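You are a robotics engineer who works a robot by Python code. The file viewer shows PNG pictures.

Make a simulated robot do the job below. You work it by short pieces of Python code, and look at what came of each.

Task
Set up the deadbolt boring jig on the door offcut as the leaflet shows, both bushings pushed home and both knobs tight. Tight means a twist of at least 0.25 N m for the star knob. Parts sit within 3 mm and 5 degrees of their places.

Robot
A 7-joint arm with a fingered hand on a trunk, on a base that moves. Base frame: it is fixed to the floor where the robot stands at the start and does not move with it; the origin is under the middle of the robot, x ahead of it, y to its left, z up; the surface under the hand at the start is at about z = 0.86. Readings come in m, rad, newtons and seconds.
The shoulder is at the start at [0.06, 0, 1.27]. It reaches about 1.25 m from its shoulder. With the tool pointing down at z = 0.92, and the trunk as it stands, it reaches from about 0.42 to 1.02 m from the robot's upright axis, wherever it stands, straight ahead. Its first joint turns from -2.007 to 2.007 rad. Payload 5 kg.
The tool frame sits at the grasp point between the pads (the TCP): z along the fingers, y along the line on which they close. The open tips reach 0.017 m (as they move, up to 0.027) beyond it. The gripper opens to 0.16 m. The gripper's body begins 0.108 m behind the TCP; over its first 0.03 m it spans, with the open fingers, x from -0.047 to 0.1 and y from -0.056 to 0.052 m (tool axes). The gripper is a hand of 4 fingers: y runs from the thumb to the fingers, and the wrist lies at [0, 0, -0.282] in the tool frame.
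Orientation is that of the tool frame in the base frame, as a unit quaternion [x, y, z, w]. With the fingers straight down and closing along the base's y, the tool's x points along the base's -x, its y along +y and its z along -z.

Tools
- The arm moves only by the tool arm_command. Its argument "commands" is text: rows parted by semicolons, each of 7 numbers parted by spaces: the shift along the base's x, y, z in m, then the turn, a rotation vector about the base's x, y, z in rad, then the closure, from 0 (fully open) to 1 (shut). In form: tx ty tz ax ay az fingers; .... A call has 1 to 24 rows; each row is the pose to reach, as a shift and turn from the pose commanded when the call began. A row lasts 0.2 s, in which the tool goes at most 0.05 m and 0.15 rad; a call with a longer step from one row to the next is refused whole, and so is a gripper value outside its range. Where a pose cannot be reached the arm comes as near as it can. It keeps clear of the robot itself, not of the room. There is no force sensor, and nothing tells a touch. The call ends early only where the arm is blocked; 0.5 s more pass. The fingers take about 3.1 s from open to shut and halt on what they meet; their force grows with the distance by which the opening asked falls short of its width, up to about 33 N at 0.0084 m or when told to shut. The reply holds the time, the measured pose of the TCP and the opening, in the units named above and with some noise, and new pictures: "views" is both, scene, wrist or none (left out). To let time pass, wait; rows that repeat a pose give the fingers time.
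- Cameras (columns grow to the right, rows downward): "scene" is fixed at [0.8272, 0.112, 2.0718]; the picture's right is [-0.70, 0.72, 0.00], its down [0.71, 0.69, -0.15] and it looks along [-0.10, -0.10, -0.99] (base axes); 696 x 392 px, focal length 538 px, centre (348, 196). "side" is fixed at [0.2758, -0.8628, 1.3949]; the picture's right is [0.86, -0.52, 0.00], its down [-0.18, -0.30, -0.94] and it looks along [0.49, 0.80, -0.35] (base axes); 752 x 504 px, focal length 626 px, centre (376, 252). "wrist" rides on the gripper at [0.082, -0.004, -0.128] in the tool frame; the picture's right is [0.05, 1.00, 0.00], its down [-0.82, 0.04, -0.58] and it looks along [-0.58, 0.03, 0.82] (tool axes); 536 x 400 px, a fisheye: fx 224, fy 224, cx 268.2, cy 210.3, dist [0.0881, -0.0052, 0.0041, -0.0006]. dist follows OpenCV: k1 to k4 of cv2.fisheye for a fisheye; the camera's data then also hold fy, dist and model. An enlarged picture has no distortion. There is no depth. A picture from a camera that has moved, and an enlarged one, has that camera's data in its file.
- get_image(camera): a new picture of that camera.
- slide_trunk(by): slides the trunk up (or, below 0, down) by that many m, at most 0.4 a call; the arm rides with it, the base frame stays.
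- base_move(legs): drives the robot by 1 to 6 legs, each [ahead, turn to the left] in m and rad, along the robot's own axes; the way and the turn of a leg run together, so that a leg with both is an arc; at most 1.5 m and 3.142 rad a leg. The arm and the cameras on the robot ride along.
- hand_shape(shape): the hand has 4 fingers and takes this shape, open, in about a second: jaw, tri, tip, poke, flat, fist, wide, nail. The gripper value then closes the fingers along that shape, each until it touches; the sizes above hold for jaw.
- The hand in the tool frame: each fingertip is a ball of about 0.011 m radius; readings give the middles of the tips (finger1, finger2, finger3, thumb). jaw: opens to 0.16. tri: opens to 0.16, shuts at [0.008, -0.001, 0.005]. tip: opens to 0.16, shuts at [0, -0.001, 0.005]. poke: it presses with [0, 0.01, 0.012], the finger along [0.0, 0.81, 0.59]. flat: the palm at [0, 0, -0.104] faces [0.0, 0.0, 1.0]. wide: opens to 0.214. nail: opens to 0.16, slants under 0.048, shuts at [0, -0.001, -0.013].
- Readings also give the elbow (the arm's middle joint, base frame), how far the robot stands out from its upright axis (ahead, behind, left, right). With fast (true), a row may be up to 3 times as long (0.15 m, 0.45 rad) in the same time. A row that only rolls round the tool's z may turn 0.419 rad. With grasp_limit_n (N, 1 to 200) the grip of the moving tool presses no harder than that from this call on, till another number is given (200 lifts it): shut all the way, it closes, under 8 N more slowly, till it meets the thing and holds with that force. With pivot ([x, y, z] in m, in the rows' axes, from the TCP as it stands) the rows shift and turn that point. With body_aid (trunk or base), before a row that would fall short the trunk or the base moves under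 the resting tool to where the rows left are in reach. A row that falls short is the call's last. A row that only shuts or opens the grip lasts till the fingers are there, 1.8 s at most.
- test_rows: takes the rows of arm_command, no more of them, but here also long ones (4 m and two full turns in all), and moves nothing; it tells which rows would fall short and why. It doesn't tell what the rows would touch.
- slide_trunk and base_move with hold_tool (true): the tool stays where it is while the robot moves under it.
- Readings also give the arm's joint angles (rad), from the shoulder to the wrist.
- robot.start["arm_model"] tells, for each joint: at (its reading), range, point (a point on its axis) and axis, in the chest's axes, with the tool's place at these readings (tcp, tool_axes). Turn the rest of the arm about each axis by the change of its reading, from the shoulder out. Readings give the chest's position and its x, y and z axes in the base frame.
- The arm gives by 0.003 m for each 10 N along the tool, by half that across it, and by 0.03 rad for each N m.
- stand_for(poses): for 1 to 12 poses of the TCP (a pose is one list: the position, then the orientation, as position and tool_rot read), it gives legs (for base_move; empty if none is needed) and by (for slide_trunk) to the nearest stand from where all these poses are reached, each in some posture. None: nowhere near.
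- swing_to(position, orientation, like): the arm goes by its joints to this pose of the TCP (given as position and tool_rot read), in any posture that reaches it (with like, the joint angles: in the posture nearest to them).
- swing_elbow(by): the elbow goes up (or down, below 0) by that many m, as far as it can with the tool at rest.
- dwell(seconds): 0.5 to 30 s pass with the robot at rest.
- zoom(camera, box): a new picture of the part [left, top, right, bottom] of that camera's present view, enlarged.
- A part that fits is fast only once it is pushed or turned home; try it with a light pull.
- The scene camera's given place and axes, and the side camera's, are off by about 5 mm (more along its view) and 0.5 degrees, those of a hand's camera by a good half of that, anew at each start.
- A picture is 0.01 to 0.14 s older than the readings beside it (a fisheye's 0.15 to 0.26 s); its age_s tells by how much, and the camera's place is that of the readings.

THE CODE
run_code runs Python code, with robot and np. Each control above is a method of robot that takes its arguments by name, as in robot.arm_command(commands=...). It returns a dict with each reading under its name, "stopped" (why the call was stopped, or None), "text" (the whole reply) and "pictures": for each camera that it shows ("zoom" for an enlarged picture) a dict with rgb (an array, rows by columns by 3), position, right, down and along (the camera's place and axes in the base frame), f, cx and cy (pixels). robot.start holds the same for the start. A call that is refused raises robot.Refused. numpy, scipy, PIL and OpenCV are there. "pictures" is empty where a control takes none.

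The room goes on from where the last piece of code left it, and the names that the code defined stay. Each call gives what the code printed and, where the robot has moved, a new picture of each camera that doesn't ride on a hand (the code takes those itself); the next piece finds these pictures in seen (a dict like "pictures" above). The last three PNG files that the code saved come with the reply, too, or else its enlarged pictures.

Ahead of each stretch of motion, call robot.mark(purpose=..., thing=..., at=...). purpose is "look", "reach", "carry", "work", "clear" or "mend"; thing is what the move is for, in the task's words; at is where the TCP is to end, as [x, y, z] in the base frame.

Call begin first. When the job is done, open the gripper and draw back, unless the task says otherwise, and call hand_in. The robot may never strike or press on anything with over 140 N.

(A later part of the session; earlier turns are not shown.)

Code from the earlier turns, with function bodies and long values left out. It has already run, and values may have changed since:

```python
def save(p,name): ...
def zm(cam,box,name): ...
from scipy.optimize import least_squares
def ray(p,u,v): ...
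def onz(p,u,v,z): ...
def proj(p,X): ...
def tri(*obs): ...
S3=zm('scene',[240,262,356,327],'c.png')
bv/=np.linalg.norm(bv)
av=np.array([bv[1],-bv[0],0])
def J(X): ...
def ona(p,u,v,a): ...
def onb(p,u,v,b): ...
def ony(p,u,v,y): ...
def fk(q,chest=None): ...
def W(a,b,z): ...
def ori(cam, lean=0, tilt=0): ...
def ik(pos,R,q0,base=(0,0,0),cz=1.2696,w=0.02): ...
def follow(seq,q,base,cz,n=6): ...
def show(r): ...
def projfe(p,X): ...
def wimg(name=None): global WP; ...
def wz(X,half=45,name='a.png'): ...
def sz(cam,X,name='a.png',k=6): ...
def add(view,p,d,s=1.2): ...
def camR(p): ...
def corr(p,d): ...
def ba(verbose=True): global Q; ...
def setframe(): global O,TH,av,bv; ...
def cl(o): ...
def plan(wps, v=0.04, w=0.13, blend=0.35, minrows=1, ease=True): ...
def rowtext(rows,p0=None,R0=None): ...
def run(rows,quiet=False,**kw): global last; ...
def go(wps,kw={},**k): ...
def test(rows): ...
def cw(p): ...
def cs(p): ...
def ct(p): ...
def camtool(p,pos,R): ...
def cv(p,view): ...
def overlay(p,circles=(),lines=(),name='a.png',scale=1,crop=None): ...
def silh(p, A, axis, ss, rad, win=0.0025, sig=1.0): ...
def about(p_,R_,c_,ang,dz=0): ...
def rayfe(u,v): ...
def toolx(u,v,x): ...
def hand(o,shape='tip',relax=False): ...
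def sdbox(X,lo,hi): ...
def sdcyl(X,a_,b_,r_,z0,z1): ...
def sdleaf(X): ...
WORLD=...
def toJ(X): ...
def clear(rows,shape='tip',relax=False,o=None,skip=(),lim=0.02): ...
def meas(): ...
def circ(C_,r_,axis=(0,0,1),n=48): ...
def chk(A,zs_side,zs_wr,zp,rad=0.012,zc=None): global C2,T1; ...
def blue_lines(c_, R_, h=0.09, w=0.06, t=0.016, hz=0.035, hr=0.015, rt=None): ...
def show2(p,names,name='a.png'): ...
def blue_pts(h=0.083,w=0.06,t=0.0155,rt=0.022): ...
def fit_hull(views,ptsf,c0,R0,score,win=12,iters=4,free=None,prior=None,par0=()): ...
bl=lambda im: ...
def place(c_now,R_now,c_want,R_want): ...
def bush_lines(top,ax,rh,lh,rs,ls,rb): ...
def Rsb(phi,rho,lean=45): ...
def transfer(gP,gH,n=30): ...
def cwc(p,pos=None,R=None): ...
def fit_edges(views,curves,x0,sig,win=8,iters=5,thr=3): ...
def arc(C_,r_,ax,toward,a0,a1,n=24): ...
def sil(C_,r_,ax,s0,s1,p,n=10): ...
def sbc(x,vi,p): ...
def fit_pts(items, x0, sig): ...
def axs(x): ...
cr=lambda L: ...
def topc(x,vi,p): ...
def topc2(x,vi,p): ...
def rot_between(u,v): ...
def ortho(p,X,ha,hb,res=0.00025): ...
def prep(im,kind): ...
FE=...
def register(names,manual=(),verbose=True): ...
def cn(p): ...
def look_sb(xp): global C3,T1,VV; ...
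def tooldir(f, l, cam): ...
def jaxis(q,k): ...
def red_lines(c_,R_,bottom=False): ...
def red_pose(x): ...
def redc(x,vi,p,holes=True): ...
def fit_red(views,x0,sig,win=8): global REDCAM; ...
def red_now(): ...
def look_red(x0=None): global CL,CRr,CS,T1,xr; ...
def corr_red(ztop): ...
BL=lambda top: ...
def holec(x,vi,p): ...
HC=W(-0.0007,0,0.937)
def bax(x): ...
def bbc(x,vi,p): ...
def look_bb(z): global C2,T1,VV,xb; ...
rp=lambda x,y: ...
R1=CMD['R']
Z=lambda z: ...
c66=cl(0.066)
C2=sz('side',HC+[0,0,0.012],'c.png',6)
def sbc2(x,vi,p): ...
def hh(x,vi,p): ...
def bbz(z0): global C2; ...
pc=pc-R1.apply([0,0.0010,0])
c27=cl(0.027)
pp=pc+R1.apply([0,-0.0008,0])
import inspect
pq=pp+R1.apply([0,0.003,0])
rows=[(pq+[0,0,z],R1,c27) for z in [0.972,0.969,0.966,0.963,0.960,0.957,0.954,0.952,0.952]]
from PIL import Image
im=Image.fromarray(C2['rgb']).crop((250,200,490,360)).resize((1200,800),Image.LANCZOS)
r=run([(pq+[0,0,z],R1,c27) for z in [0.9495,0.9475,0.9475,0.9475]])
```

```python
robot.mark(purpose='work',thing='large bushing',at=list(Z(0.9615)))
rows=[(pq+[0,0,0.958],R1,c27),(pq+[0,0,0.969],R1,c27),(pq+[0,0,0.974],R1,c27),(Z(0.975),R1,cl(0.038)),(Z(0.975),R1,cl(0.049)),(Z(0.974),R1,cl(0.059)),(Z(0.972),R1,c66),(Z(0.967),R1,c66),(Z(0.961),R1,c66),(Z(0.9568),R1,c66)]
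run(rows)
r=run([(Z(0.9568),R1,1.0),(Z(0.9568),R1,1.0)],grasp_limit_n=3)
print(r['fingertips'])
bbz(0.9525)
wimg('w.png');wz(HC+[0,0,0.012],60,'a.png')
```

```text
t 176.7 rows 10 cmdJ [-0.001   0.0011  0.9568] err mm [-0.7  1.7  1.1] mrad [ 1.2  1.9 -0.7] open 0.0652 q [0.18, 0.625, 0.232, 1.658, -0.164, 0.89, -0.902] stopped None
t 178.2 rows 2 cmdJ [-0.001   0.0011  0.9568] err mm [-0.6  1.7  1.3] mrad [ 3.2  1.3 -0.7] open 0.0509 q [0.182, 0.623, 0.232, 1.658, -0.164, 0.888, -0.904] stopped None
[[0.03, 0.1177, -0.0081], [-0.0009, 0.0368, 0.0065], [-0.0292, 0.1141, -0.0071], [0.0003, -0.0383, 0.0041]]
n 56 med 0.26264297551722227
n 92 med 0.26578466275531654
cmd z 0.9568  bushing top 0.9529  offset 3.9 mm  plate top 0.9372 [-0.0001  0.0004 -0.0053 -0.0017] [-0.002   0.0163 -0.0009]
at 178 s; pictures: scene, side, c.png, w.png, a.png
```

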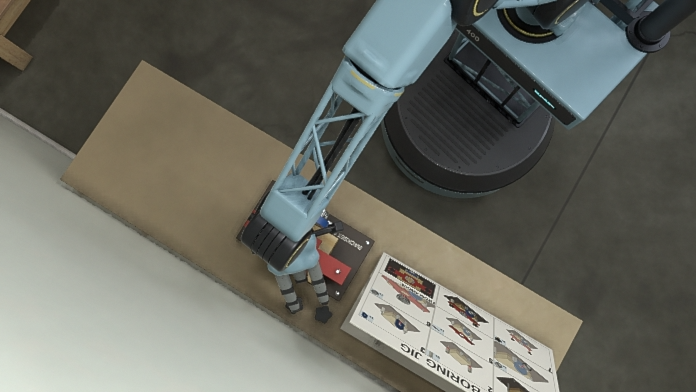

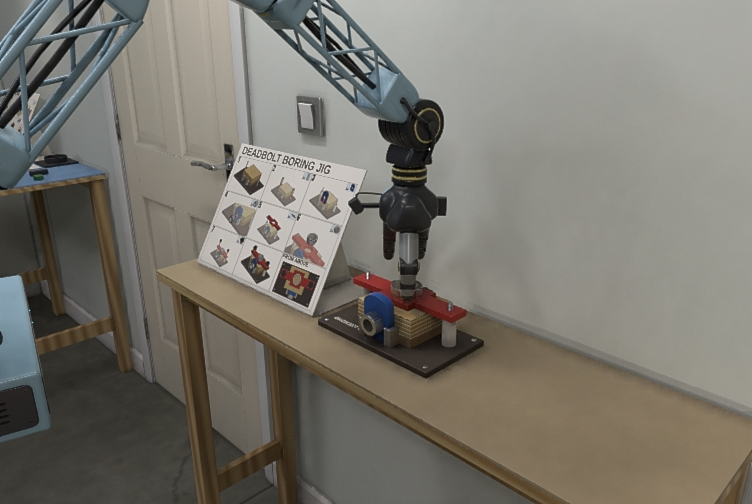

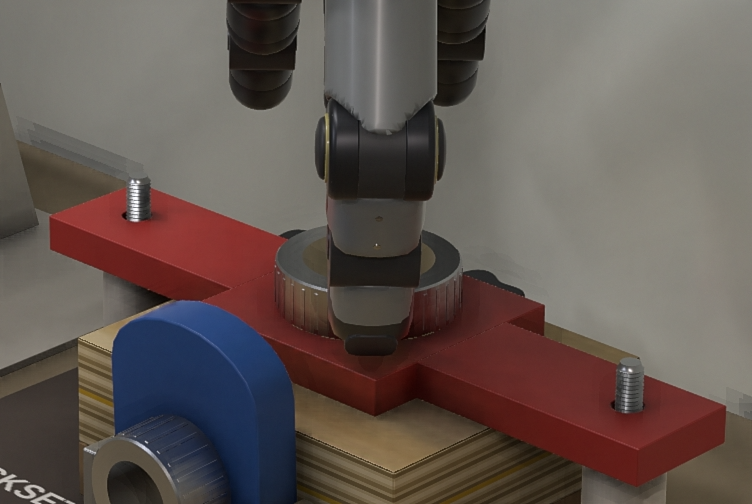

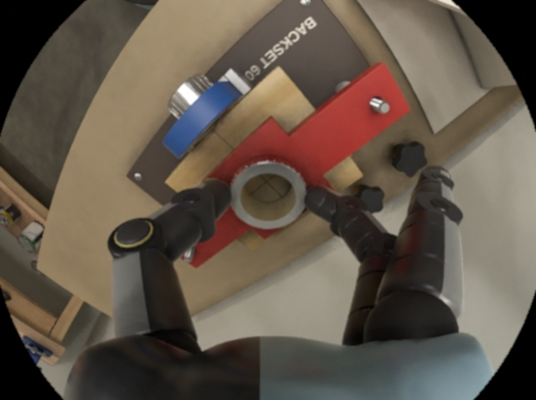

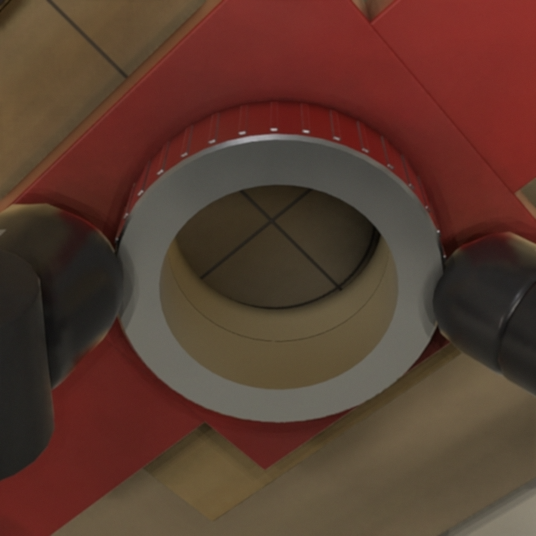

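```python
CS0=C2
r=run([(Z(z),R1,1.0) for z in [0.9578,0.9588,0.9598,0.9598,0.9598]])
print(r['fingertips'])
bbz(0.954)
wimg('w.png');wz(HC+[0,0,0.012],60,'a.png')
```

```text
t 179.7 rows 5 cmdJ [-0.001   0.0011  0.9598] err mm [0.3 0.5 1.3] mrad [ 3.2  1.3 -0.7] open 0.0504 q [0.18, 0.621, 0.232, 1.655, -0.164, 0.894, -0.904] stopped None
[[0.0306, 0.1141, -0.0058], [-0.0001, 0.0355, 0.006], [-0.0295, 0.1107, -0.0044], [0.0003, -0.0383, 0.0041]]
n 54 med 0.230113925479569
n 93 med 0.27084205131252415
cmd z 0.9598  bushing top 0.9528  offset 7.0 mm  plate top 0.9372 [ 0.0001 -0.0001 -0.0055 -0.0024] [-0.0022  0.0164 -0.0013]
at 180 s; pictures: scene, side, c.png, w.png, a.png
```

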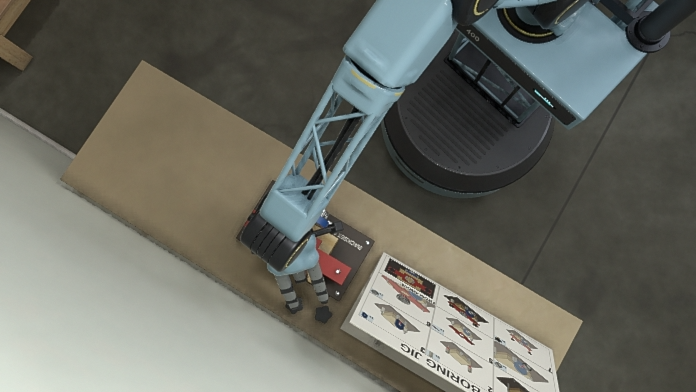

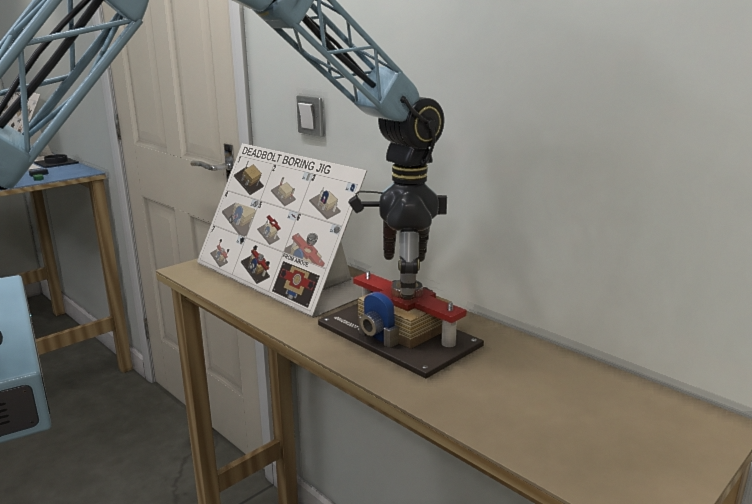

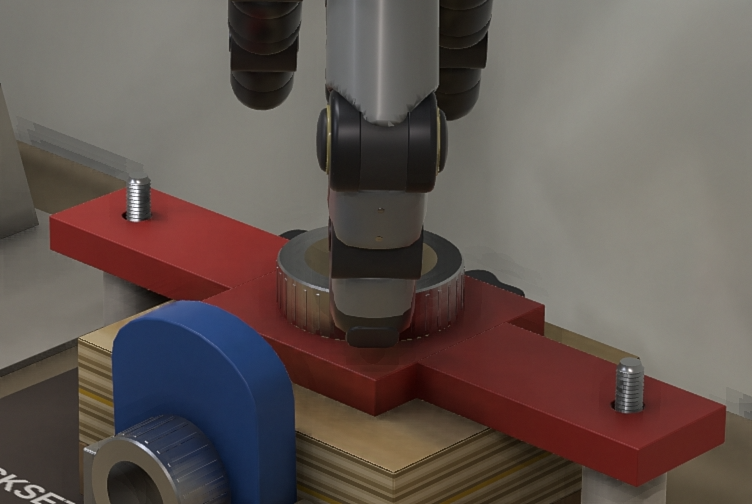

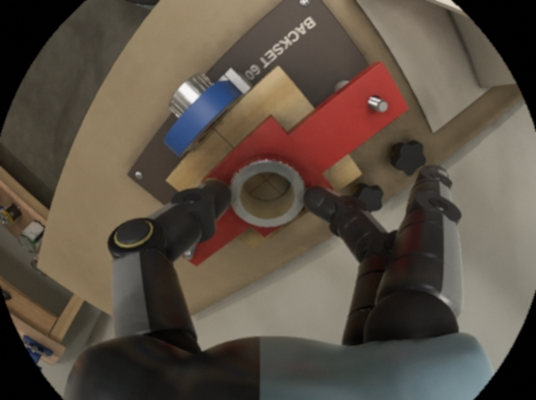

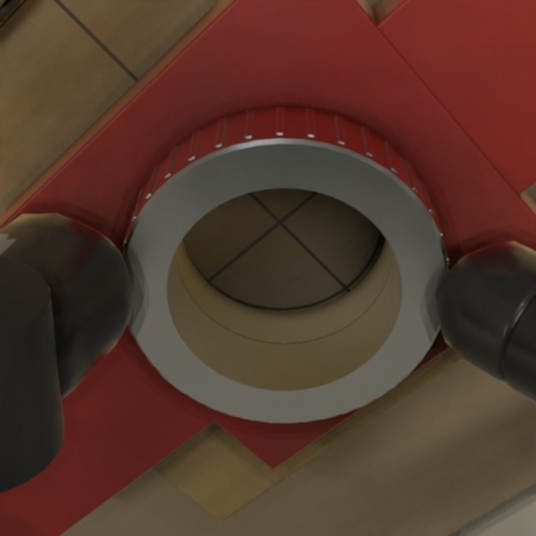

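```python
import cv2
def shift(A,B,box):
    l,t,r_,b=box
    a=cv2.cvtColor(A['rgb'],cv2.COLOR_RGB2GRAY).astype(np.float32);b_=cv2.cvtColor(B['rgb'],cv2.COLOR_RGB2GRAY).astype(np.float32)
    m=np.zeros(a.shape,np.uint8);m[t:b,l:r_]=255
    M=np.array([[1,0,l],[0,1,t]],np.float32)
    try:
        cc,M=cv2.findTransformECC(a[t:b,l:r_],b_,M,cv2.MOTION_TRANSLATION,(3,200,1e-6),None,3)
        return round(cc,3),np.round(M[:,2]-[l,t],2)
    except Exception as e: return str(e)[:50]
for n,box in dict(bushL=(268,240,322,325),bushR=(440,240,470,300),plateR=(660,390,735,470),plateL=(42,200,110,270),corner=(350,375,430,420),studR=(610,352,648,400),blue=(110,295,240,400)).items():
    print(n,shift(CS0,C2,box))
Image.fromarray(np.clip(128+3*(C2['rgb'].astype(int)-CS0['rgb'].astype(int)),0,255).astype(np.uint8)).save('d.png')
```

```text
bushL (0.984, array([1.9, 0.5]))
bushR (0.991, array([1.84, 0.33]))
plateR (0.999, array([-0.07,  0.05]))
plateL (0.999, array([ 0.02, -0.01]))
corner (0.997, array([0.14, 0.01]))
studR (0.993, array([0.06, 0.01]))
blue (1.0, array([ 0.01, -0.01]))
at 180 s; pictures: d.png
```

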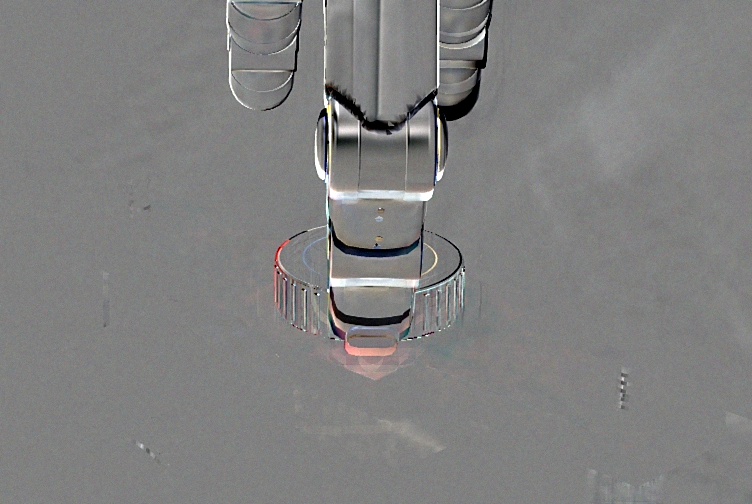

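```python
La=zm('side',[265,205,345,265],'a.png')
Lb=zm('side',[280,170,365,230],'b.png')
Lc=zm('scene',[370,270,450,345],'c.png')
```

```text
at 180 s; pictures: a.png, b.png, c.png
```

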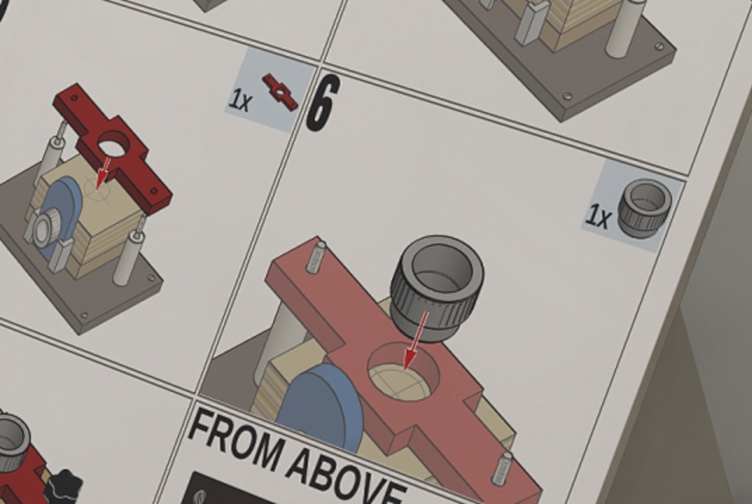

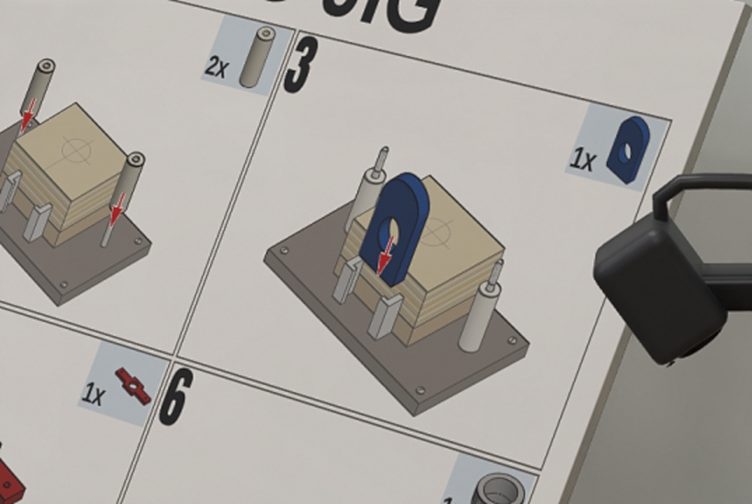

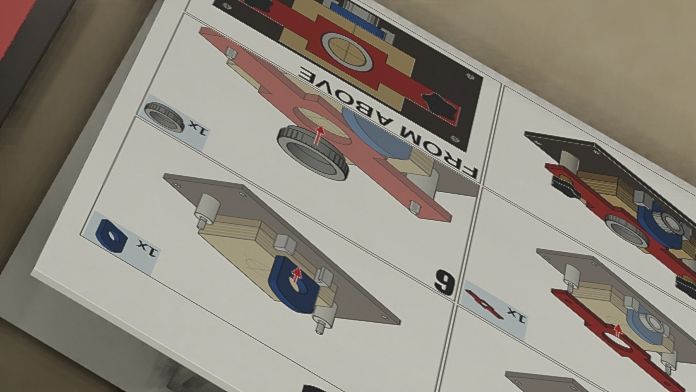

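```python
wimg('w.png')
K1=wz(W(0.109,0.056,0.89),34,'a.png')
K2=wz(W(0.094,0.120,0.89),34,'b.png')
K3=zm('wrist',[400,20,536,156],'c.png')
```

```text
at 180 s; pictures: a.png, b.png, c.png
```

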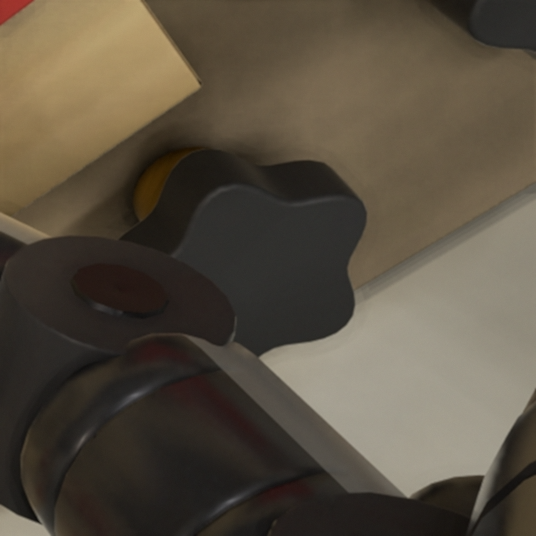

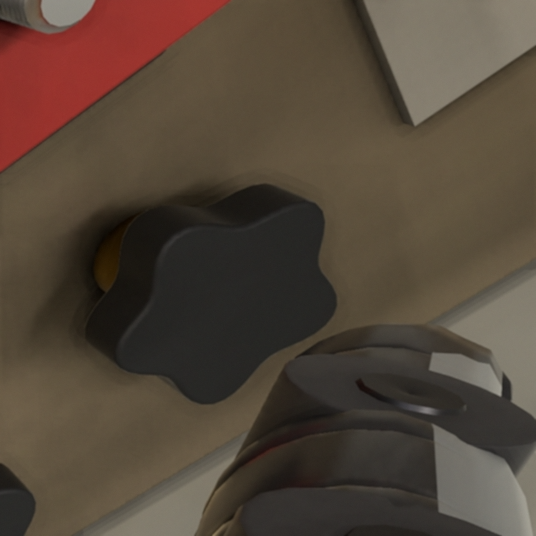

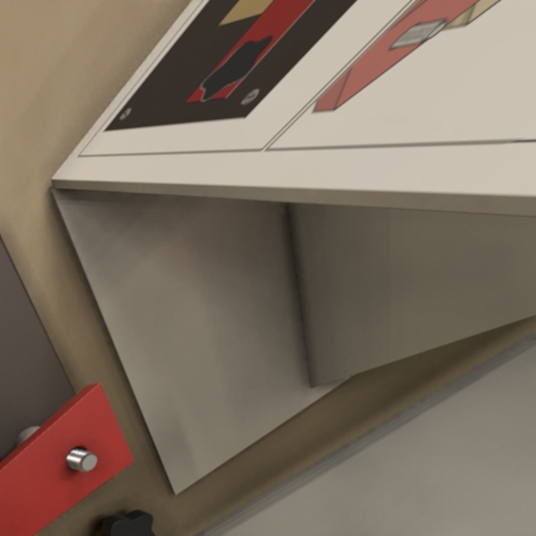

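```python
print(list(FE.keys())); print(Q)
ims=[]
for p_,X in ((ct(S3),W(0.109,0.056,0.892)),(ct(S3),W(0.094,0.12,0.892)),(cwc(K1),W(0.109,0.056,0.892)),(cwc(K2),W(0.094,0.12,0.892))):
    im,ok=ortho(p_,X,0.03,0.03);ims.append(np.clip(im.astype(float)*2,0,255).astype(np.uint8))
Image.fromarray(np.hstack(ims)).resize((1440,360),Image.BICUBIC).save('a.png')
q=cwc(K3)
for nm,uv in dict(gusset_back=(313,387),gusset_front=(288,205),base_back=(175,493),base_front=(55,190)).items(): print(nm,J(onz(q,*uv,0.8627)))
```

```text
['cross', 'text', 'screw_fl', 'screw_fr', 'screw_br', 'screw_bl', 'circL', 'circR', 'circB', 'circF']
{'bigB': array([ 0.8762, -0.2344,  0.887 ]), 'cross': array([ 0.8612, -0.0092,  0.9251]), 'gL_out': array([0.7719, 0.0092, 0.905 ]), 'gR_out': array([ 0.7896, -0.065 ,  0.9051]), 'h2top': array([0.8401, 0.0888, 1.0117]), 'leafTR': array([0.8822, 0.1667, 1.1256]), 'line_front': array([ 0.8034, -0.023 ,  0.9252]), 'redC': array([ 1.0156, -0.2988,  0.8715]), 'redH1': array([ 0.9924, -0.2016,  0.8718]), 'redH2': array([ 1.0385, -0.3962,  0.8717]), 'redc1': array([ 0.9683, -0.1871,  0.8715]), 'redc2': array([ 1.007 , -0.1776,  0.8715]), 'redc3': array([ 1.0241, -0.4198,  0.8715]), 'redc4': array([ 1.0624, -0.4107,  0.8715]), 'redm1': array([ 0.9699, -0.2707,  0.8713]), 'redm2': array([ 0.9875, -0.3442,  0.8716]), 'redm3': array([ 1.0609, -0.3268,  0.8715]), 'redm4': array([ 1.0435, -0.2533,  0.8715]), 'screw_bl': array([0.8739, 0.1196, 0.8731]), 'screw_br': array([ 0.93  , -0.1181,  0.873 ]), 'screw_fl': array([0.7482, 0.0893, 0.8731]), 'screw_fr': array([ 0.8045, -0.1477,  0.873 ]), 'smallB': array([0.6105, 0.4354, 0.8956]), 'sp1': array([ 0.7232, -0.0529,  0.9131]), 'spFar': array([ 0.9741, -0.018 ,  0.9131]), 'spNear': array([ 0.7011, -0.0001,  0.9132]), 'studL':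 array([0.838 , 0.0883, 0.9507]), 'studR': array([ 0.8842, -0.1064,  0.9509]), 'wood_bl': array([0.8943, 0.0653, 0.9249]), 'wood_br': array([ 0.924 , -0.0607,  0.9249]), 'wood_fl': array([0.7883, 0.0405, 0.9241]), 'wood_fr': array([ 0.8179, -0.0857,  0.9248])}
gusset_back [0.092  0.248  0.8627]
gusset_front [-0.0044  0.2457  0.8627]
base_back [0.1013 0.1649 0.8627]
base_front [-0.0848  0.1632  0.8627]
at 180 s; pictures: a.png
```

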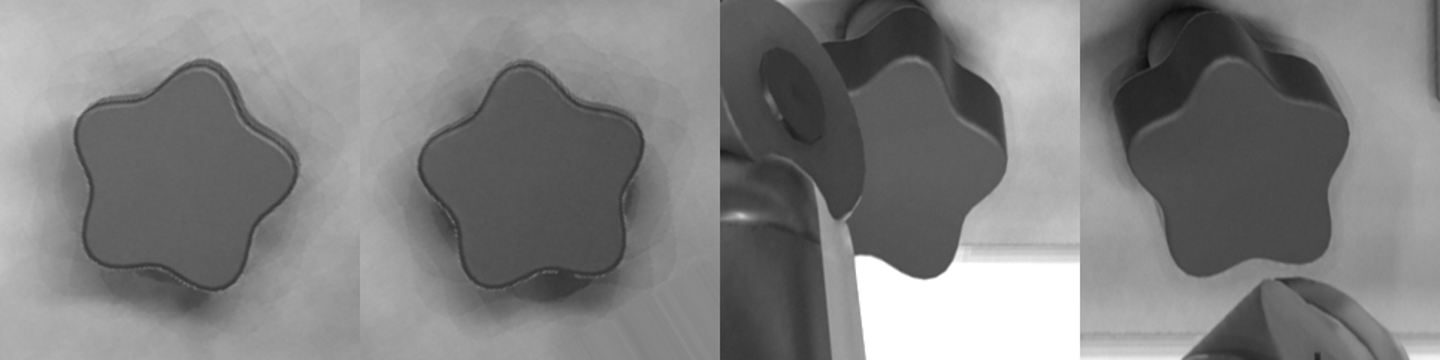

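```python
register(['text','screw_fl','screw_fr','screw_bl','cross'])
def star(c_,phi,r0=0.0173,r1=0.0024,t0=0,t1=360,n=72,R_=None):
    t=np.radians(np.linspace(t0,t1,n));rr=r0+r1*np.cos(5*(t-phi))
    L=np.outer(rr*np.cos(t),av)+np.outer(rr*np.sin(t),bv)
    return c_+(L if R_ is None else R_.apply(L))
def boost(p,k=2.5):
    q=dict(p);q['rgb']=np.clip(p['rgb'].astype(float)*k,0,255).astype(np.uint8);return q
KN={}
for nm,c0,ph,Kp,rng in (('k1',(0.1085,0.0557),97,K1,(10,100)),('k2',(0.0935,0.119),188,K2,(-70,110))):
    def cur(x,vi,p):
        c_=W(x[0],x[1],x[2])
        if vi==0: return [star(c_,x[3],x[4],x[5],-100,80,50)]
        return [star(c_,x[3],x[4],x[5],*rng,40)]
    x=fit_edges([ct(S3),cn(Kp)],cur,np.array([*c0,0.891,np.radians(ph),0.0173,0.0024]),[.003,.003,.004,.2,.002,.001],win=6)
    print(nm,x[:3],np.degrees(x[3]),x[4:]);KN[nm]=x
x=KN['k2'];c_=W(*x[:3])
overlay(boost(cn(K2)),lines=[(star(c_,*x[3:]),'lime'),(star(c_-[0,0,0.012],*x[3:]),'yellow'),(circ(W(x[0],x[1],0.8597),0.009),'cyan')],name='a.png',scale=2)
x=KN['k1'];c_=W(*x[:3])
overlay(boost(cn(K1)),lines=[(star(c_,*x[3:]),'lime'),(star(c_-[0,0,0.012],*x[3:]),'yellow'),(circ(W(x[0],x[1],0.8597),0.009),'cyan')],name='b.png',scale=2)
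```

```text
screw_bl no match 0.7
cross no match 0.4
reg [-0.9653  0.6726 -0.1677 -0.5276 -0.1386 -1.7044] {'text': 0.02, 'screw_fr': 0.02}
n 90 med 0.2147688916103116
k1 [0.1091 0.0559 0.8902] 94.80253649084938 [0.0175 0.0024]
n 90 med 0.24207153922043012
k2 [0.0944 0.1191 0.8902] 187.3783309873932 [0.0174 0.0024]
at 180 s; pictures: a.png, b.png
```

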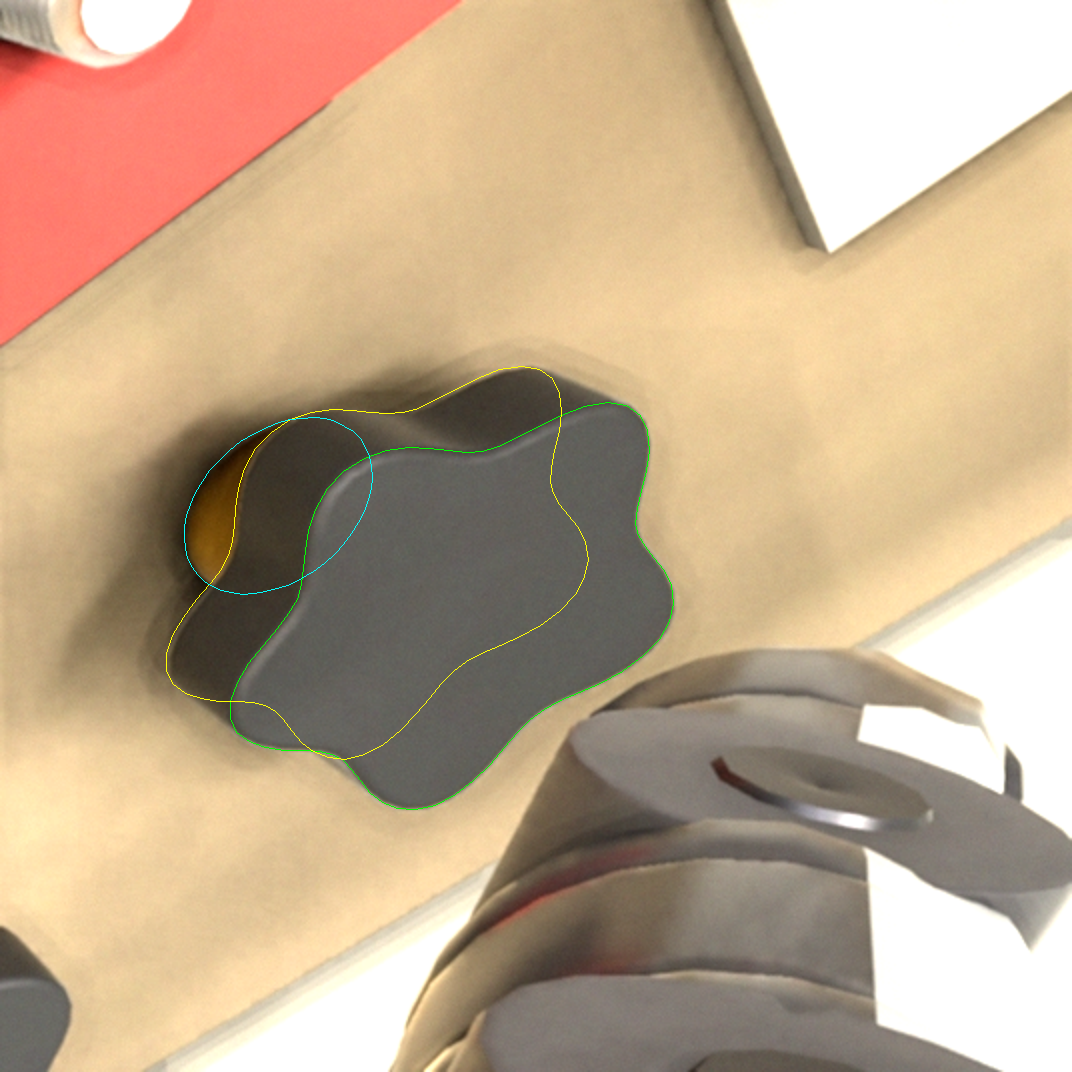

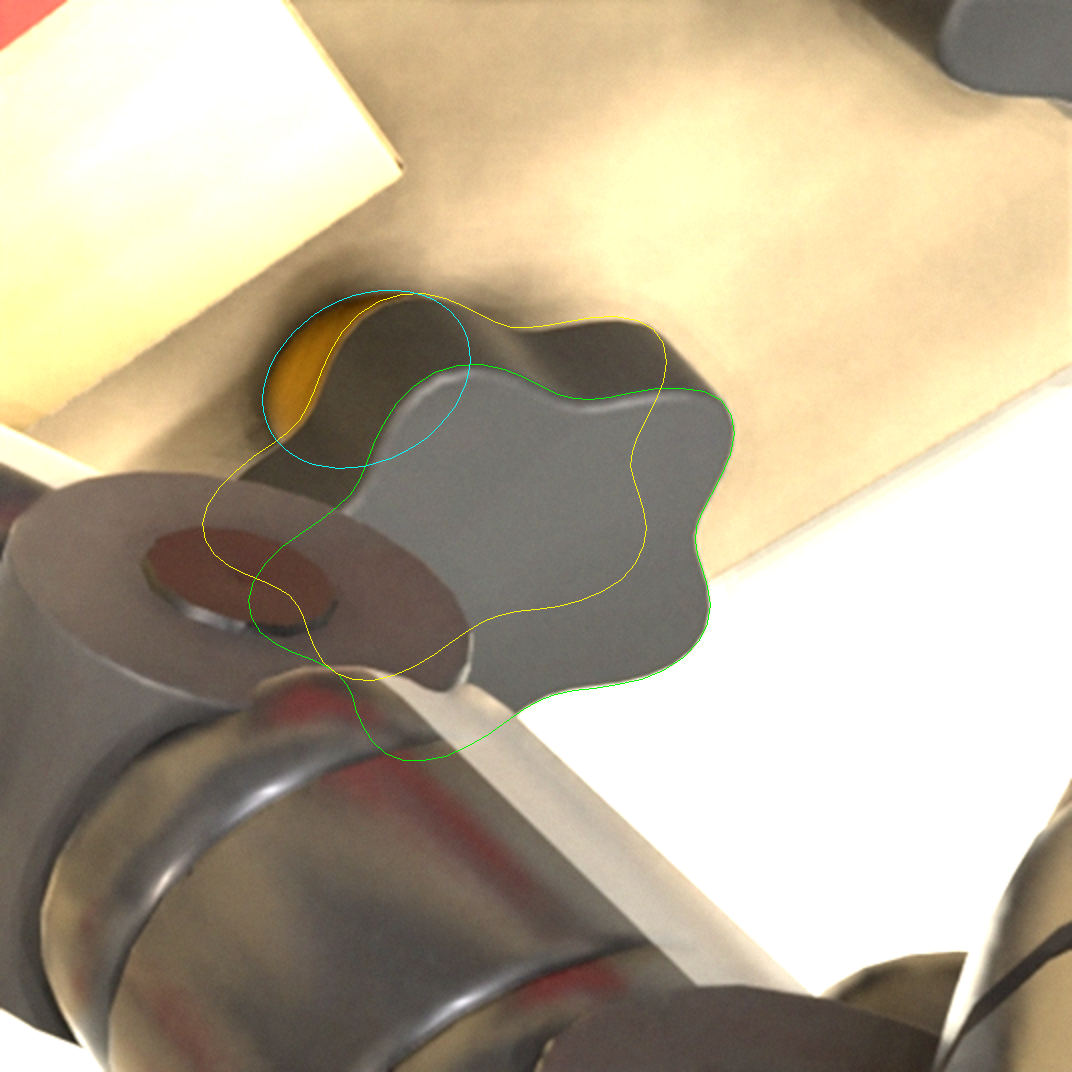

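```python
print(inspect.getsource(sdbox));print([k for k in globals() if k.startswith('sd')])
def sdc(X,a,b,r,z0,z1):
    d=np.stack([np.hypot(X[:,0]-a,X[:,1]-b)-r,np.maximum(z0-X[:,2],X[:,2]-z1)],1)
    return np.linalg.norm(np.maximum(d,0),axis=1)+np.minimum(d.max(1),0)
def sdgus(X):
    # triangular gusset behind the leaflet, b>=0.246
    n1=np.array([-0.8666,0.499]);d1=(X[:,0]+0.089)*n1[0]+(X[:,2]-0.862)*n1[1]
    d2=X[:,0]-0.095
    return np.maximum.reduce([d1,d2,0.245-X[:,1],X[:,2]-1.125])
WORLD['gusset']=sdgus
WORLD['lfoot']=lambda X:sdbox(X,[-0.089,0.163,0.85],[0.102,0.59,0.8635])
WORLD['bigB']=lambda X:sdc(X,0,0,0.028,0.93,0.953)
WORLD['knob1']=lambda X:sdc(X,0.1091,0.0559,0.02,0.86,0.8905)
WORLD['knob2']=lambda X:sdc(X,0.0944,0.1191,0.02,0.86,0.8905)
print(WORLD['wall'](np.array([[0,0,1.0]])),WORLD['blue'](np.array([[-0.065,0,1.0]])))
def kpose(c_,R_,off=(0,-0.001,0.005)): return c_-R_.apply(off)
for nm,sk,cams in (('k1',('knob1',),(184.8,202,220.8,256.8)),('k2',('knob2','knob1'),(169.4,187,205.4,241.4))):
  x=KN[nm]
  for cam in cams:
    for lean in (0,6,10,13):
        R_=ori(cam,lean,-1.4);p_=kpose(W(x[0],x[1],0.884),R_)
        print(nm,cam,lean,end=' | ');clear([(p_,R_,cl(0.048))],skip=sk,lim=0.015)
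```

```text
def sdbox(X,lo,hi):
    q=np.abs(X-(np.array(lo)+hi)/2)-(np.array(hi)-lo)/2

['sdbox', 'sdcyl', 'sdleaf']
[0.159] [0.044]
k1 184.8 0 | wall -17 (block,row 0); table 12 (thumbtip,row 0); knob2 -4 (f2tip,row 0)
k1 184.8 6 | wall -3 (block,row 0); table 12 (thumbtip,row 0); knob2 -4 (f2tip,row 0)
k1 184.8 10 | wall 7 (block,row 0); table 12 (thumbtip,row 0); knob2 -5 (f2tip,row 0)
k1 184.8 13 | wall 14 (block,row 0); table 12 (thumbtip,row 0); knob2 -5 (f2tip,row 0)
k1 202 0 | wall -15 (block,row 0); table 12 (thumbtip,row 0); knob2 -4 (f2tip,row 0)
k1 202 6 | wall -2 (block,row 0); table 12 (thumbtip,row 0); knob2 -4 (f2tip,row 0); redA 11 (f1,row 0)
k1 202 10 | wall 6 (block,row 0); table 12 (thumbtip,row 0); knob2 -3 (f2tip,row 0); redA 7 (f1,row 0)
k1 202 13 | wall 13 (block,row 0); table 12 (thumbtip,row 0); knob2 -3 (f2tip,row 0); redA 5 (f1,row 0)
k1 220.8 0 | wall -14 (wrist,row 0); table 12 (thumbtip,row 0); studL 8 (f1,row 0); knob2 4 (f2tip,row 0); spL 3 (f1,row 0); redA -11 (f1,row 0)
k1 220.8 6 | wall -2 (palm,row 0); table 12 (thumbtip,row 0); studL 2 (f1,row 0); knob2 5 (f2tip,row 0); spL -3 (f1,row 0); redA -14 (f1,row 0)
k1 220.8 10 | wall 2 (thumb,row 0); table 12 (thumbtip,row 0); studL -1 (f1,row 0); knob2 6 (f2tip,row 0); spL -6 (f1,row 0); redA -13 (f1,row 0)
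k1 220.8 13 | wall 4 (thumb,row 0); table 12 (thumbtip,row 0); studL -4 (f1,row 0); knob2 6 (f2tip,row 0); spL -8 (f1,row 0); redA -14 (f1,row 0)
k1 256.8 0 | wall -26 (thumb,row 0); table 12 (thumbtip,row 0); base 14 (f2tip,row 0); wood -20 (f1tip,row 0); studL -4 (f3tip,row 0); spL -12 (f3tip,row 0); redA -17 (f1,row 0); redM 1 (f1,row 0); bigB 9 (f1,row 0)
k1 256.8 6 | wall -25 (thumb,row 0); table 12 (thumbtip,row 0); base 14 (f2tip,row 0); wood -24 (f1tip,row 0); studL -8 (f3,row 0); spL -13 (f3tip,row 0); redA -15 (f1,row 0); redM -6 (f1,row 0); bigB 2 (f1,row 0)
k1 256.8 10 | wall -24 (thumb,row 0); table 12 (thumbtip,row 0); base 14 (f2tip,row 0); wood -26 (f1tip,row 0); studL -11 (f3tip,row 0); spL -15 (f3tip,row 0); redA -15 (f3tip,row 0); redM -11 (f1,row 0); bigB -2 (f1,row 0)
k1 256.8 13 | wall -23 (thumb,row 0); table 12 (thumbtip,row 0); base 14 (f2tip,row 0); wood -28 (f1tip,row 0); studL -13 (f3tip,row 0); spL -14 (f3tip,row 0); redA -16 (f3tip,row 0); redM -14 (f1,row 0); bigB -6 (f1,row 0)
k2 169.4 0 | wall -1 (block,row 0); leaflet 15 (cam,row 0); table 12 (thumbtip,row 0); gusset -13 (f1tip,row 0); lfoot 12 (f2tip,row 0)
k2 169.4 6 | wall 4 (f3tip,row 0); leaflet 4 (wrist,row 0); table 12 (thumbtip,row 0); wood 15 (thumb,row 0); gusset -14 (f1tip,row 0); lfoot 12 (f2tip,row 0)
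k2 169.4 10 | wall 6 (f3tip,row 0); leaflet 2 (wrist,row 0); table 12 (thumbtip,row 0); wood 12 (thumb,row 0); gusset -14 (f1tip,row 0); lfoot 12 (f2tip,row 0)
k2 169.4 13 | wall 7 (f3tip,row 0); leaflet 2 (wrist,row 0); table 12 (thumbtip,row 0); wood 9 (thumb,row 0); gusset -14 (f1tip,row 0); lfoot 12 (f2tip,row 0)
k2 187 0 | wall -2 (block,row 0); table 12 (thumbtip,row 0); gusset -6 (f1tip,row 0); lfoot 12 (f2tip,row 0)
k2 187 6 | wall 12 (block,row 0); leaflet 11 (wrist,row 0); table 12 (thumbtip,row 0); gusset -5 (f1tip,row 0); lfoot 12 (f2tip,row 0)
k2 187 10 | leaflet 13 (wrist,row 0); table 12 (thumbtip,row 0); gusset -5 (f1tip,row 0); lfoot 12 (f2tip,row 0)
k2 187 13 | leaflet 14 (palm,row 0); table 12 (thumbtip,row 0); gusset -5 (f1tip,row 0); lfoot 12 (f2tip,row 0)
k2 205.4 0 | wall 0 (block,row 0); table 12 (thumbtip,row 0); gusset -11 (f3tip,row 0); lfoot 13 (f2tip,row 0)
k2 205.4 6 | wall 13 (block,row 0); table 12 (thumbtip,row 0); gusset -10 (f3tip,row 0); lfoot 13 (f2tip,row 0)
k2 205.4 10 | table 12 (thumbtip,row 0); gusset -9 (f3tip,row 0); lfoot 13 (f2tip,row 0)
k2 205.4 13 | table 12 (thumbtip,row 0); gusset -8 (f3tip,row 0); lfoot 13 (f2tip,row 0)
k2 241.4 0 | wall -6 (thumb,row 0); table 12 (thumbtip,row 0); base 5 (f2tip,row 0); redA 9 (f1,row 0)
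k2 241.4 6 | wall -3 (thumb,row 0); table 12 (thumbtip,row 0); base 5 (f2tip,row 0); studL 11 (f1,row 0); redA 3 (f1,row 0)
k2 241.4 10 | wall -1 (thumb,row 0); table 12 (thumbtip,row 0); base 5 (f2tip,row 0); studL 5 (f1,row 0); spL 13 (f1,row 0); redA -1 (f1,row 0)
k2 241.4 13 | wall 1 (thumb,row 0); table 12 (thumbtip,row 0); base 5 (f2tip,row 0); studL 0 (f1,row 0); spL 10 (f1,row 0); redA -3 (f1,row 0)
at 180 s; pictures: none, as the robot has not moved
```

```python
def mind(p_,R_,o,shape='tip',relax=False,skip=(),excl=()):
    S,N=hand(o,shape,relax);k=[i for i,n in enumerate(N) if n not in excl];S=S[k];N=[N[i] for i in k]
    X=toJ(p_+R_.apply(S[:,:3]));best=(9,'','')
    for kk,f_ in WORLD.items():
        if kk in skip: continue
        d=f_(X)-S[:,3];j=np.argmin(d)
        if d[j]<best[0]: best=(d[j],kk,N[j])
    return best
for side,b in (('L',0.1),('R',-0.1)):
  for cam in range(-180,180,15):
    s=''
    for tilt in (0,8,15,-8):
        R_=ori(cam,0,tilt);p_=kpose(W(0,b,0.962),R_);m=mind(p_,R_,0.046,skip=('stud'+side,'redA','sp'+side))
        s+='%4.0f %-8s %-9s|'%(m[0]*1000,m[1],m[2])
    if side=='L' or cam%45==0: print(side,cam,s)
print(robot.start['arm_model'])
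```

```text
L -180  -10 leaflet  f2       | -14 leaflet  f2       | -12 leaflet  f1tip    |  -9 leaflet  f3       |
L -165  -14 leaflet  f3       | -14 leaflet  f3       | -15 leaflet  f3       | -13 leaflet  f3tip    |
L -150    4 leaflet  f3tip    |  -4 leaflet  f3tip    | -12 leaflet  f3tip    |   9 leaflet  f3       |
L -135   11 leaflet  block    |   8 leaflet  block    |   9 leaflet  block    |  21 leaflet  f3       |
L -120   10 leaflet  block    |  14 leaflet  block    |  22 leaflet  block    |  12 leaflet  block    |
L -105   13 leaflet  block    |  25 leaflet  block    |  34 leaflet  palm     |   7 leaflet  block    |
L -90   19 leaflet  palm     |  29 leaflet  palm     |  34 wood     f2tip    |   7 leaflet  block    |
L -75   17 leaflet  palm     |  27 blue     f1tip    |  23 blue     f1tip    |   5 leaflet  palm     |
L -60   18 leaflet  palm     |   7 blue     f1tip    |   2 blue     f1tip    |   0 leaflet  palm     |
L -45   15 leaflet  thumb    |  -2 blue     f1tip    | -18 blue     f1tip    |   1 leaflet  palm     |
L -30    4 leaflet  thumb    |   2 blue     f3tip    |  -2 blue     f3tip    |  -0 leaflet  thumb    |
L -15   -8 leaflet  thumb    |  -2 blue     f3tip    | -12 blue     f3tip    | -12 leaflet  thumb    |
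L 0  -10 leaflet  thumb    |  -0 leaflet  thumb    |   1 bigB     f1tip    | -16 leaflet  thumb    |
L 15   -0 leaflet  thumb    |   1 bigB     f3tip    |  -8 bigB     f3tip    |  -6 leaflet  thumb    |
L 30    5 leaflet  cam      |  10 bigB     f3tip    |   1 redM     f3tip    |  -9 leaflet  cam      |
L 45  -14 leaflet  cam      |   3 leaflet  cam      |  19 leaflet  cam      | -19 leaflet  cam      |
L 60  -14 leaflet  cam      | -15 leaflet  cam      |  -1 leaflet  cam      |  -0 leaflet  cam      |
L 75    5 leaflet  cam      | -12 leaflet  cam      | -17 leaflet  cam      |  20 leaflet  cam      |
L 90   19 leaflet  palm     |   7 leaflet  cam      |  -9 leaflet  cam      |  21 leaflet  f1       |
L 105   11 leaflet  f1       |   5 leaflet  palm     |  -1 leaflet  palm     |  11 leaflet  f1       |
L 120   -1 leaflet  f1       |  -2 leaflet  f1       | -13 leaflet  palm     |   0 leaflet  f1       |
L 135  -11 leaflet  f1       |  -9 leaflet  f1       | -16 leaflet  palm     | -14 leaflet  f1       |
L 150   -9 leaflet  f1       | -11 leaflet  f1       | -14 leaflet  f1       | -10 leaflet  f1       |
L 165  -11 leaflet  f1       | -12 leaflet  f1       | -17 leaflet  palm     | -12 leaflet  f1tip    |
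R -180   21 bigB     f1tip    |   7 bigB     f1tip    |   1 bigB     f1tip    |  29 bigB     f2tip    |
R -135   16 blue     f3tip    |  -2 blue     f3tip    | -18 blue     f3tip    |  32 wood     f2tip    |
R -90   40 wood     thumbtip |  37 wood     f2tip    |  34 wood     f2tip    |  36 wood     thumbtip |
R -45   27 wood     thumbtip |  32 wood     thumbtip |  36 wood     thumbtip |  23 wood     thumbtip |
R 0   25 redM     thumbtip |  28 bigB     thumbtip |  31 bigB     thumbtip |  21 wood     thumbtip |
R 45   27 wood     thumbtip |  32 wood     thumbtip |  36 wood     thumbtip |  23 wood     thumbtip |
R 90   22 wall     f1tip    |  21 wall     f1tip    |  22 wall     f1tip    |  27 wall     f1tip    |
R 135   28 wood     f2tip    |  23 wood     f2tip    |  19 wood     f2tip    |  32 wood     f2tip    |
{'at': [-0.15237, 0.3262, 0.45291, 1.90293, -0.17296, 0.95068, -0.88523], 'range': [[-1.95477, 1.95477], [-0.31416, 2.70526], [-2.56563, 2.56563], [0.03491, 2.56563], [-2.86234, 2.86234], [-2.00713, 2.00713], [-3.00197, 3.00197]], 'point': [[0.0599, -0.0002, -0.0999], [0.0599, -0.0002, 0.0001], [0.1073, 0.0071, 0.1419], [0.2515, 0.0483, 0.4605], [0.3682, 0.1342, 0.4095], [0.5656, 0.2957, 0.2274], [0.5656, 0.2957, 0.1574]], 'axis': [[0.0001, 0.0002, -1.0], [-0.1518, 0.9884, 0.0001], [0.3166, 0.0485, 0.9473], [-0.5462, 0.8258, 0.1403], [0.6299, 0.5154, -0.581], [-0.6331, 0.774, 0.0002], [-0.0001, 0.0002, -1.0]], 'slides': [False, False, False, False, False, False, False], 'tcp': [0.5656, 0.2957, -0.0543], 'tool_axes': [[-1.0, 0.0, 0.0001], [0.0, 1.0, 0.0002], [-0.0001, 0.0002, -1.0]]}
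at 180 s; pictures: none, as the robot has not moved
```

```python
from scipy.spatial import cKDTree
def mkstar(a,b,phi,z0,z1):
    t=np.linspace(0,2*np.pi,361);rr=0.0175+0.0024*np.cos(5*(t-phi));T=cKDTree(np.stack([a+rr*np.cos(t),b+rr*np.sin(t)],1))
    def f(X):
        d,_=T.query(X[:,:2]);th=np.arctan2(X[:,1]-b,X[:,0]-a);ins=np.hypot(X[:,0]-a,X[:,1]-b)<0.0175+0.0024*np.cos(5*(th-phi));d=np.where(ins,-d,d)
        D=np.stack([d,np.maximum(z0-X[:,2],X[:,2]-z1)],1);return np.linalg.norm(np.maximum(D,0),axis=1)+np.minimum(D.max(1),0)
    return f
WORLD['knob1']=mkstar(*KN['k1'][[0,1,3]],0.878,0.8905);WORLD['knob2']=mkstar(*KN['k2'][[0,1,3]],0.878,0.8905)
print('k1')
x=KN['k1']
for cam in (184.8,195,205):
  for lean in (10,12,14):
    R_=ori(cam,lean,-1.4);p_=kpose(W(x[0],x[1],0.885),R_,(0,-0.003,0.005))
    print(cam,lean,end=' | ');clear([(p_,R_,cl(0.043))],lim=0.015)
print('k2');x=KN['k2'];res=[]
for cam in range(205,250,3):
  for lean in range(0,26,3):
    for tilt in (-5,-1.4,2):
        R_=ori(cam,lean,tilt);p_=kpose(W(x[0],x[1],0.885),R_)
        m=mind(p_,R_,0.045,skip=('knob1','knob2','table'));res.append((m[0],cam,lean,tilt,m[1:]))
res.sort(reverse=True)
for r_ in res[:14]: print(round(r_[0]*1000,1),r_[1:])
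```

```text
k1
184.8 10 | wall 7 (block,row 0); table 13 (thumbtip,row 0); knob1 3 (thumbtip,row 0); knob2 -0 (f2tip,row 0)
184.8 12 | wall 12 (block,row 0); table 13 (thumbtip,row 0); knob1 3 (thumbtip,row 0); knob2 -0 (f2tip,row 0)
184.8 14 | table 13 (thumbtip,row 0); knob1 3 (thumbtip,row 0); knob2 -0 (f2tip,row 0)
195 10 | wall 7 (block,row 0); table 13 (thumbtip,row 0); knob1 1 (thumbtip,row 0); knob2 -3 (f2tip,row 0)
195 12 | wall 11 (block,row 0); table 13 (thumbtip,row 0); knob1 1 (thumbtip,row 0); knob2 -3 (f2tip,row 0)
195 14 | table 13 (thumbtip,row 0); knob1 1 (thumbtip,row 0); knob2 -3 (f2tip,row 0); redA 13 (f1,row 0)
205 10 | wall 8 (block,row 0); table 13 (thumbtip,row 0); knob1 -0 (thumbtip,row 0); knob2 -2 (f2tip,row 0); redA 2 (f1,row 0)
205 12 | wall 12 (block,row 0); table 13 (thumbtip,row 0); knob1 -0 (thumbtip,row 0); knob2 -2 (f2tip,row 0); redA 0 (f1,row 0)
205 14 | table 13 (thumbtip,row 0); knob1 -0 (thumbtip,row 0); knob2 -1 (f2tip,row 0); redA -1 (f1,row 0)
k2
12.1 (226, 15, -5, ('redA', 'f1'))
11.6 (226, 15, -1.4, ('gusset', 'f3tip'))
11.6 (223, 18, -5, ('redA', 'f1'))
10.8 (229, 12, 2, ('base', 'f2tip'))
10.7 (229, 9, 2, ('base', 'f2tip'))
10.7 (229, 12, -1.4, ('wall', 'thumb'))
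10.5 (226, 12, -1.4, ('gusset', 'f3tip'))
10.5 (223, 15, -5, ('gusset', 'f3tip'))
10.0 (226, 12, -5, ('wall', 'thumb'))
9.5 (229, 6, 2, ('wall', 'thumb'))
9.5 (220, 21, -5, ('bigB', 'cam'))
9.5 (226, 9, -1.4, ('gusset', 'f3tip'))
9.5 (226, 15, 2, ('gusset', 'f3tip'))
9.3 (232, 9, 2, ('base', 'f2tip'))
at 180 s; pictures: none, as the robot has not moved
```

```python
from scipy.optimize import minimize
def wp(v,tilt=-1.4):
    R_=ori(v[3],v[4],tilt);return kpose(W(*v[:3]),R_),R_
def alld(v,o,skip=(),extra=None,relax=False):
    p_,R_=wp(v);S,N=hand(o,'tip',relax);X=toJ(p_+R_.apply(S[:,:3]));rad=S[:,3]
    if extra is not None: X=np.r_[X,np.array(v[:3])+extra[:,:3]];rad=np.r_[rad,extra[:,3]]
    return np.array([(f_(X)-rad).min() for k,f_ in WORLD.items() if k not in skip])
def optpath(v0,v1,n,o,skip=(),want=0.016,init=None,extra=None,relax=False):
    sc=np.array([1,1,1,0.0015,0.002]);v0=np.array(v0,float);v1=np.array(v1,float)
    V=np.array([v0+(v1-v0)*(i+1)/(n+1) for i in range(n)]) if init is None else np.array(init,float)
    def f(x):
        K=np.r_[[v0],x.reshape(n,5)/sc,[v1]];r=[]
        for i in range(n+1):
            for s_ in (0.25,0.5,0.75,1.0):
                if i==n and s_==1.0: continue
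                r+=list(np.maximum(0,want-alld(K[i]+(K[i+1]-K[i])*s_,o,skip,extra,relax))*8)
        return np.r_[r,(np.diff(K*sc,axis=0)).ravel()*0.7,(np.diff(K*sc,2,axis=0)).ravel()*0.7]
    s=least_squares(f,(V*sc).ravel(),diff_step=None,x_scale=0.01,max_nfev=40)
    return s.x.reshape(n,5)/sc
x=KN['k2']
for dz in (0,0.012,0.024):
    p_,R_=wp([x[0],x[1],0.885+dz,227,14]);clear([(p_,R_,cl(0.046))],lim=0.016)
v1=[x[0],x[1]-0.001,0.909,226,13]
V=optpath([0,0,0.978,140,0],v1,3,0.05,skip=('knob1','knob2'),init=[[0.01,0.0,0.985,170,4],[0.07,0.03,0.96,190,10],[0.1,0.09,0.93,205,13]])
print(V)
wps=[(Z(0.9605),R1,cl(0.062)),(Z(0.975),R1,cl(0.062))]+[wp(v)+(cl(o),) for v,o in zip(list(V)+[v1],(0.055,0.05,0.047,0.046))]
rows=plan(wps,v=0.035,w=0.12);print(len(rows));clear(rows[3:],lim=0.02);test(rows)
```

```text
wall 14 (thumb,row 0); table 13 (thumbtip,row 0); base 12 (f2tip,row 0); knob1 7 (thumbtip,row 0); knob2 3 (thumbtip,row 0); redA 12 (f1,row 0); gusset 13 (f3tip,row 0)
wall 14 (thumb,row 0); leaflet 11 (f1,row 0); knob1 11 (thumbtip,row 0); knob2 4 (thumbtip,row 0); gusset 13 (f3tip,row 0)
wall 14 (thumb,row 0); leaflet 5 (f1,row 0); knob2 12 (thumbtip,row 0); gusset 13 (f3tip,row 0)
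[[  0.0436   0.0197   0.9841 156.7661   4.5512]
 [  0.0808   0.042    0.9578 174.1856   8.7973]
 [  0.1043   0.0713   0.9251 195.0331  12.1248]]
21
wall 14 (thumb,row 18); leaflet 6 (f1,row 18); wood 19 (thumbtip,row 0); knob1 12 (thumbtip,row 17); knob2 12 (thumbtip,row 18); blue 16 (thumbtip,row 3); redA 6 (thumbtip,row 0); redM 6 (thumbtip,row 0); gusset 12 (f3tip,row 18); bigB -10 (thumbtip,row 0)
every row is in reach
fingertips at the last pose, as now bent (base frame): [[0.811, 0.159, 0.916], [0.894, 0.147, 0.909], [0.843, 0.208, 0.927], [0.958, 0.109, 0.909]]
at 180 s; pictures: scene, side
```

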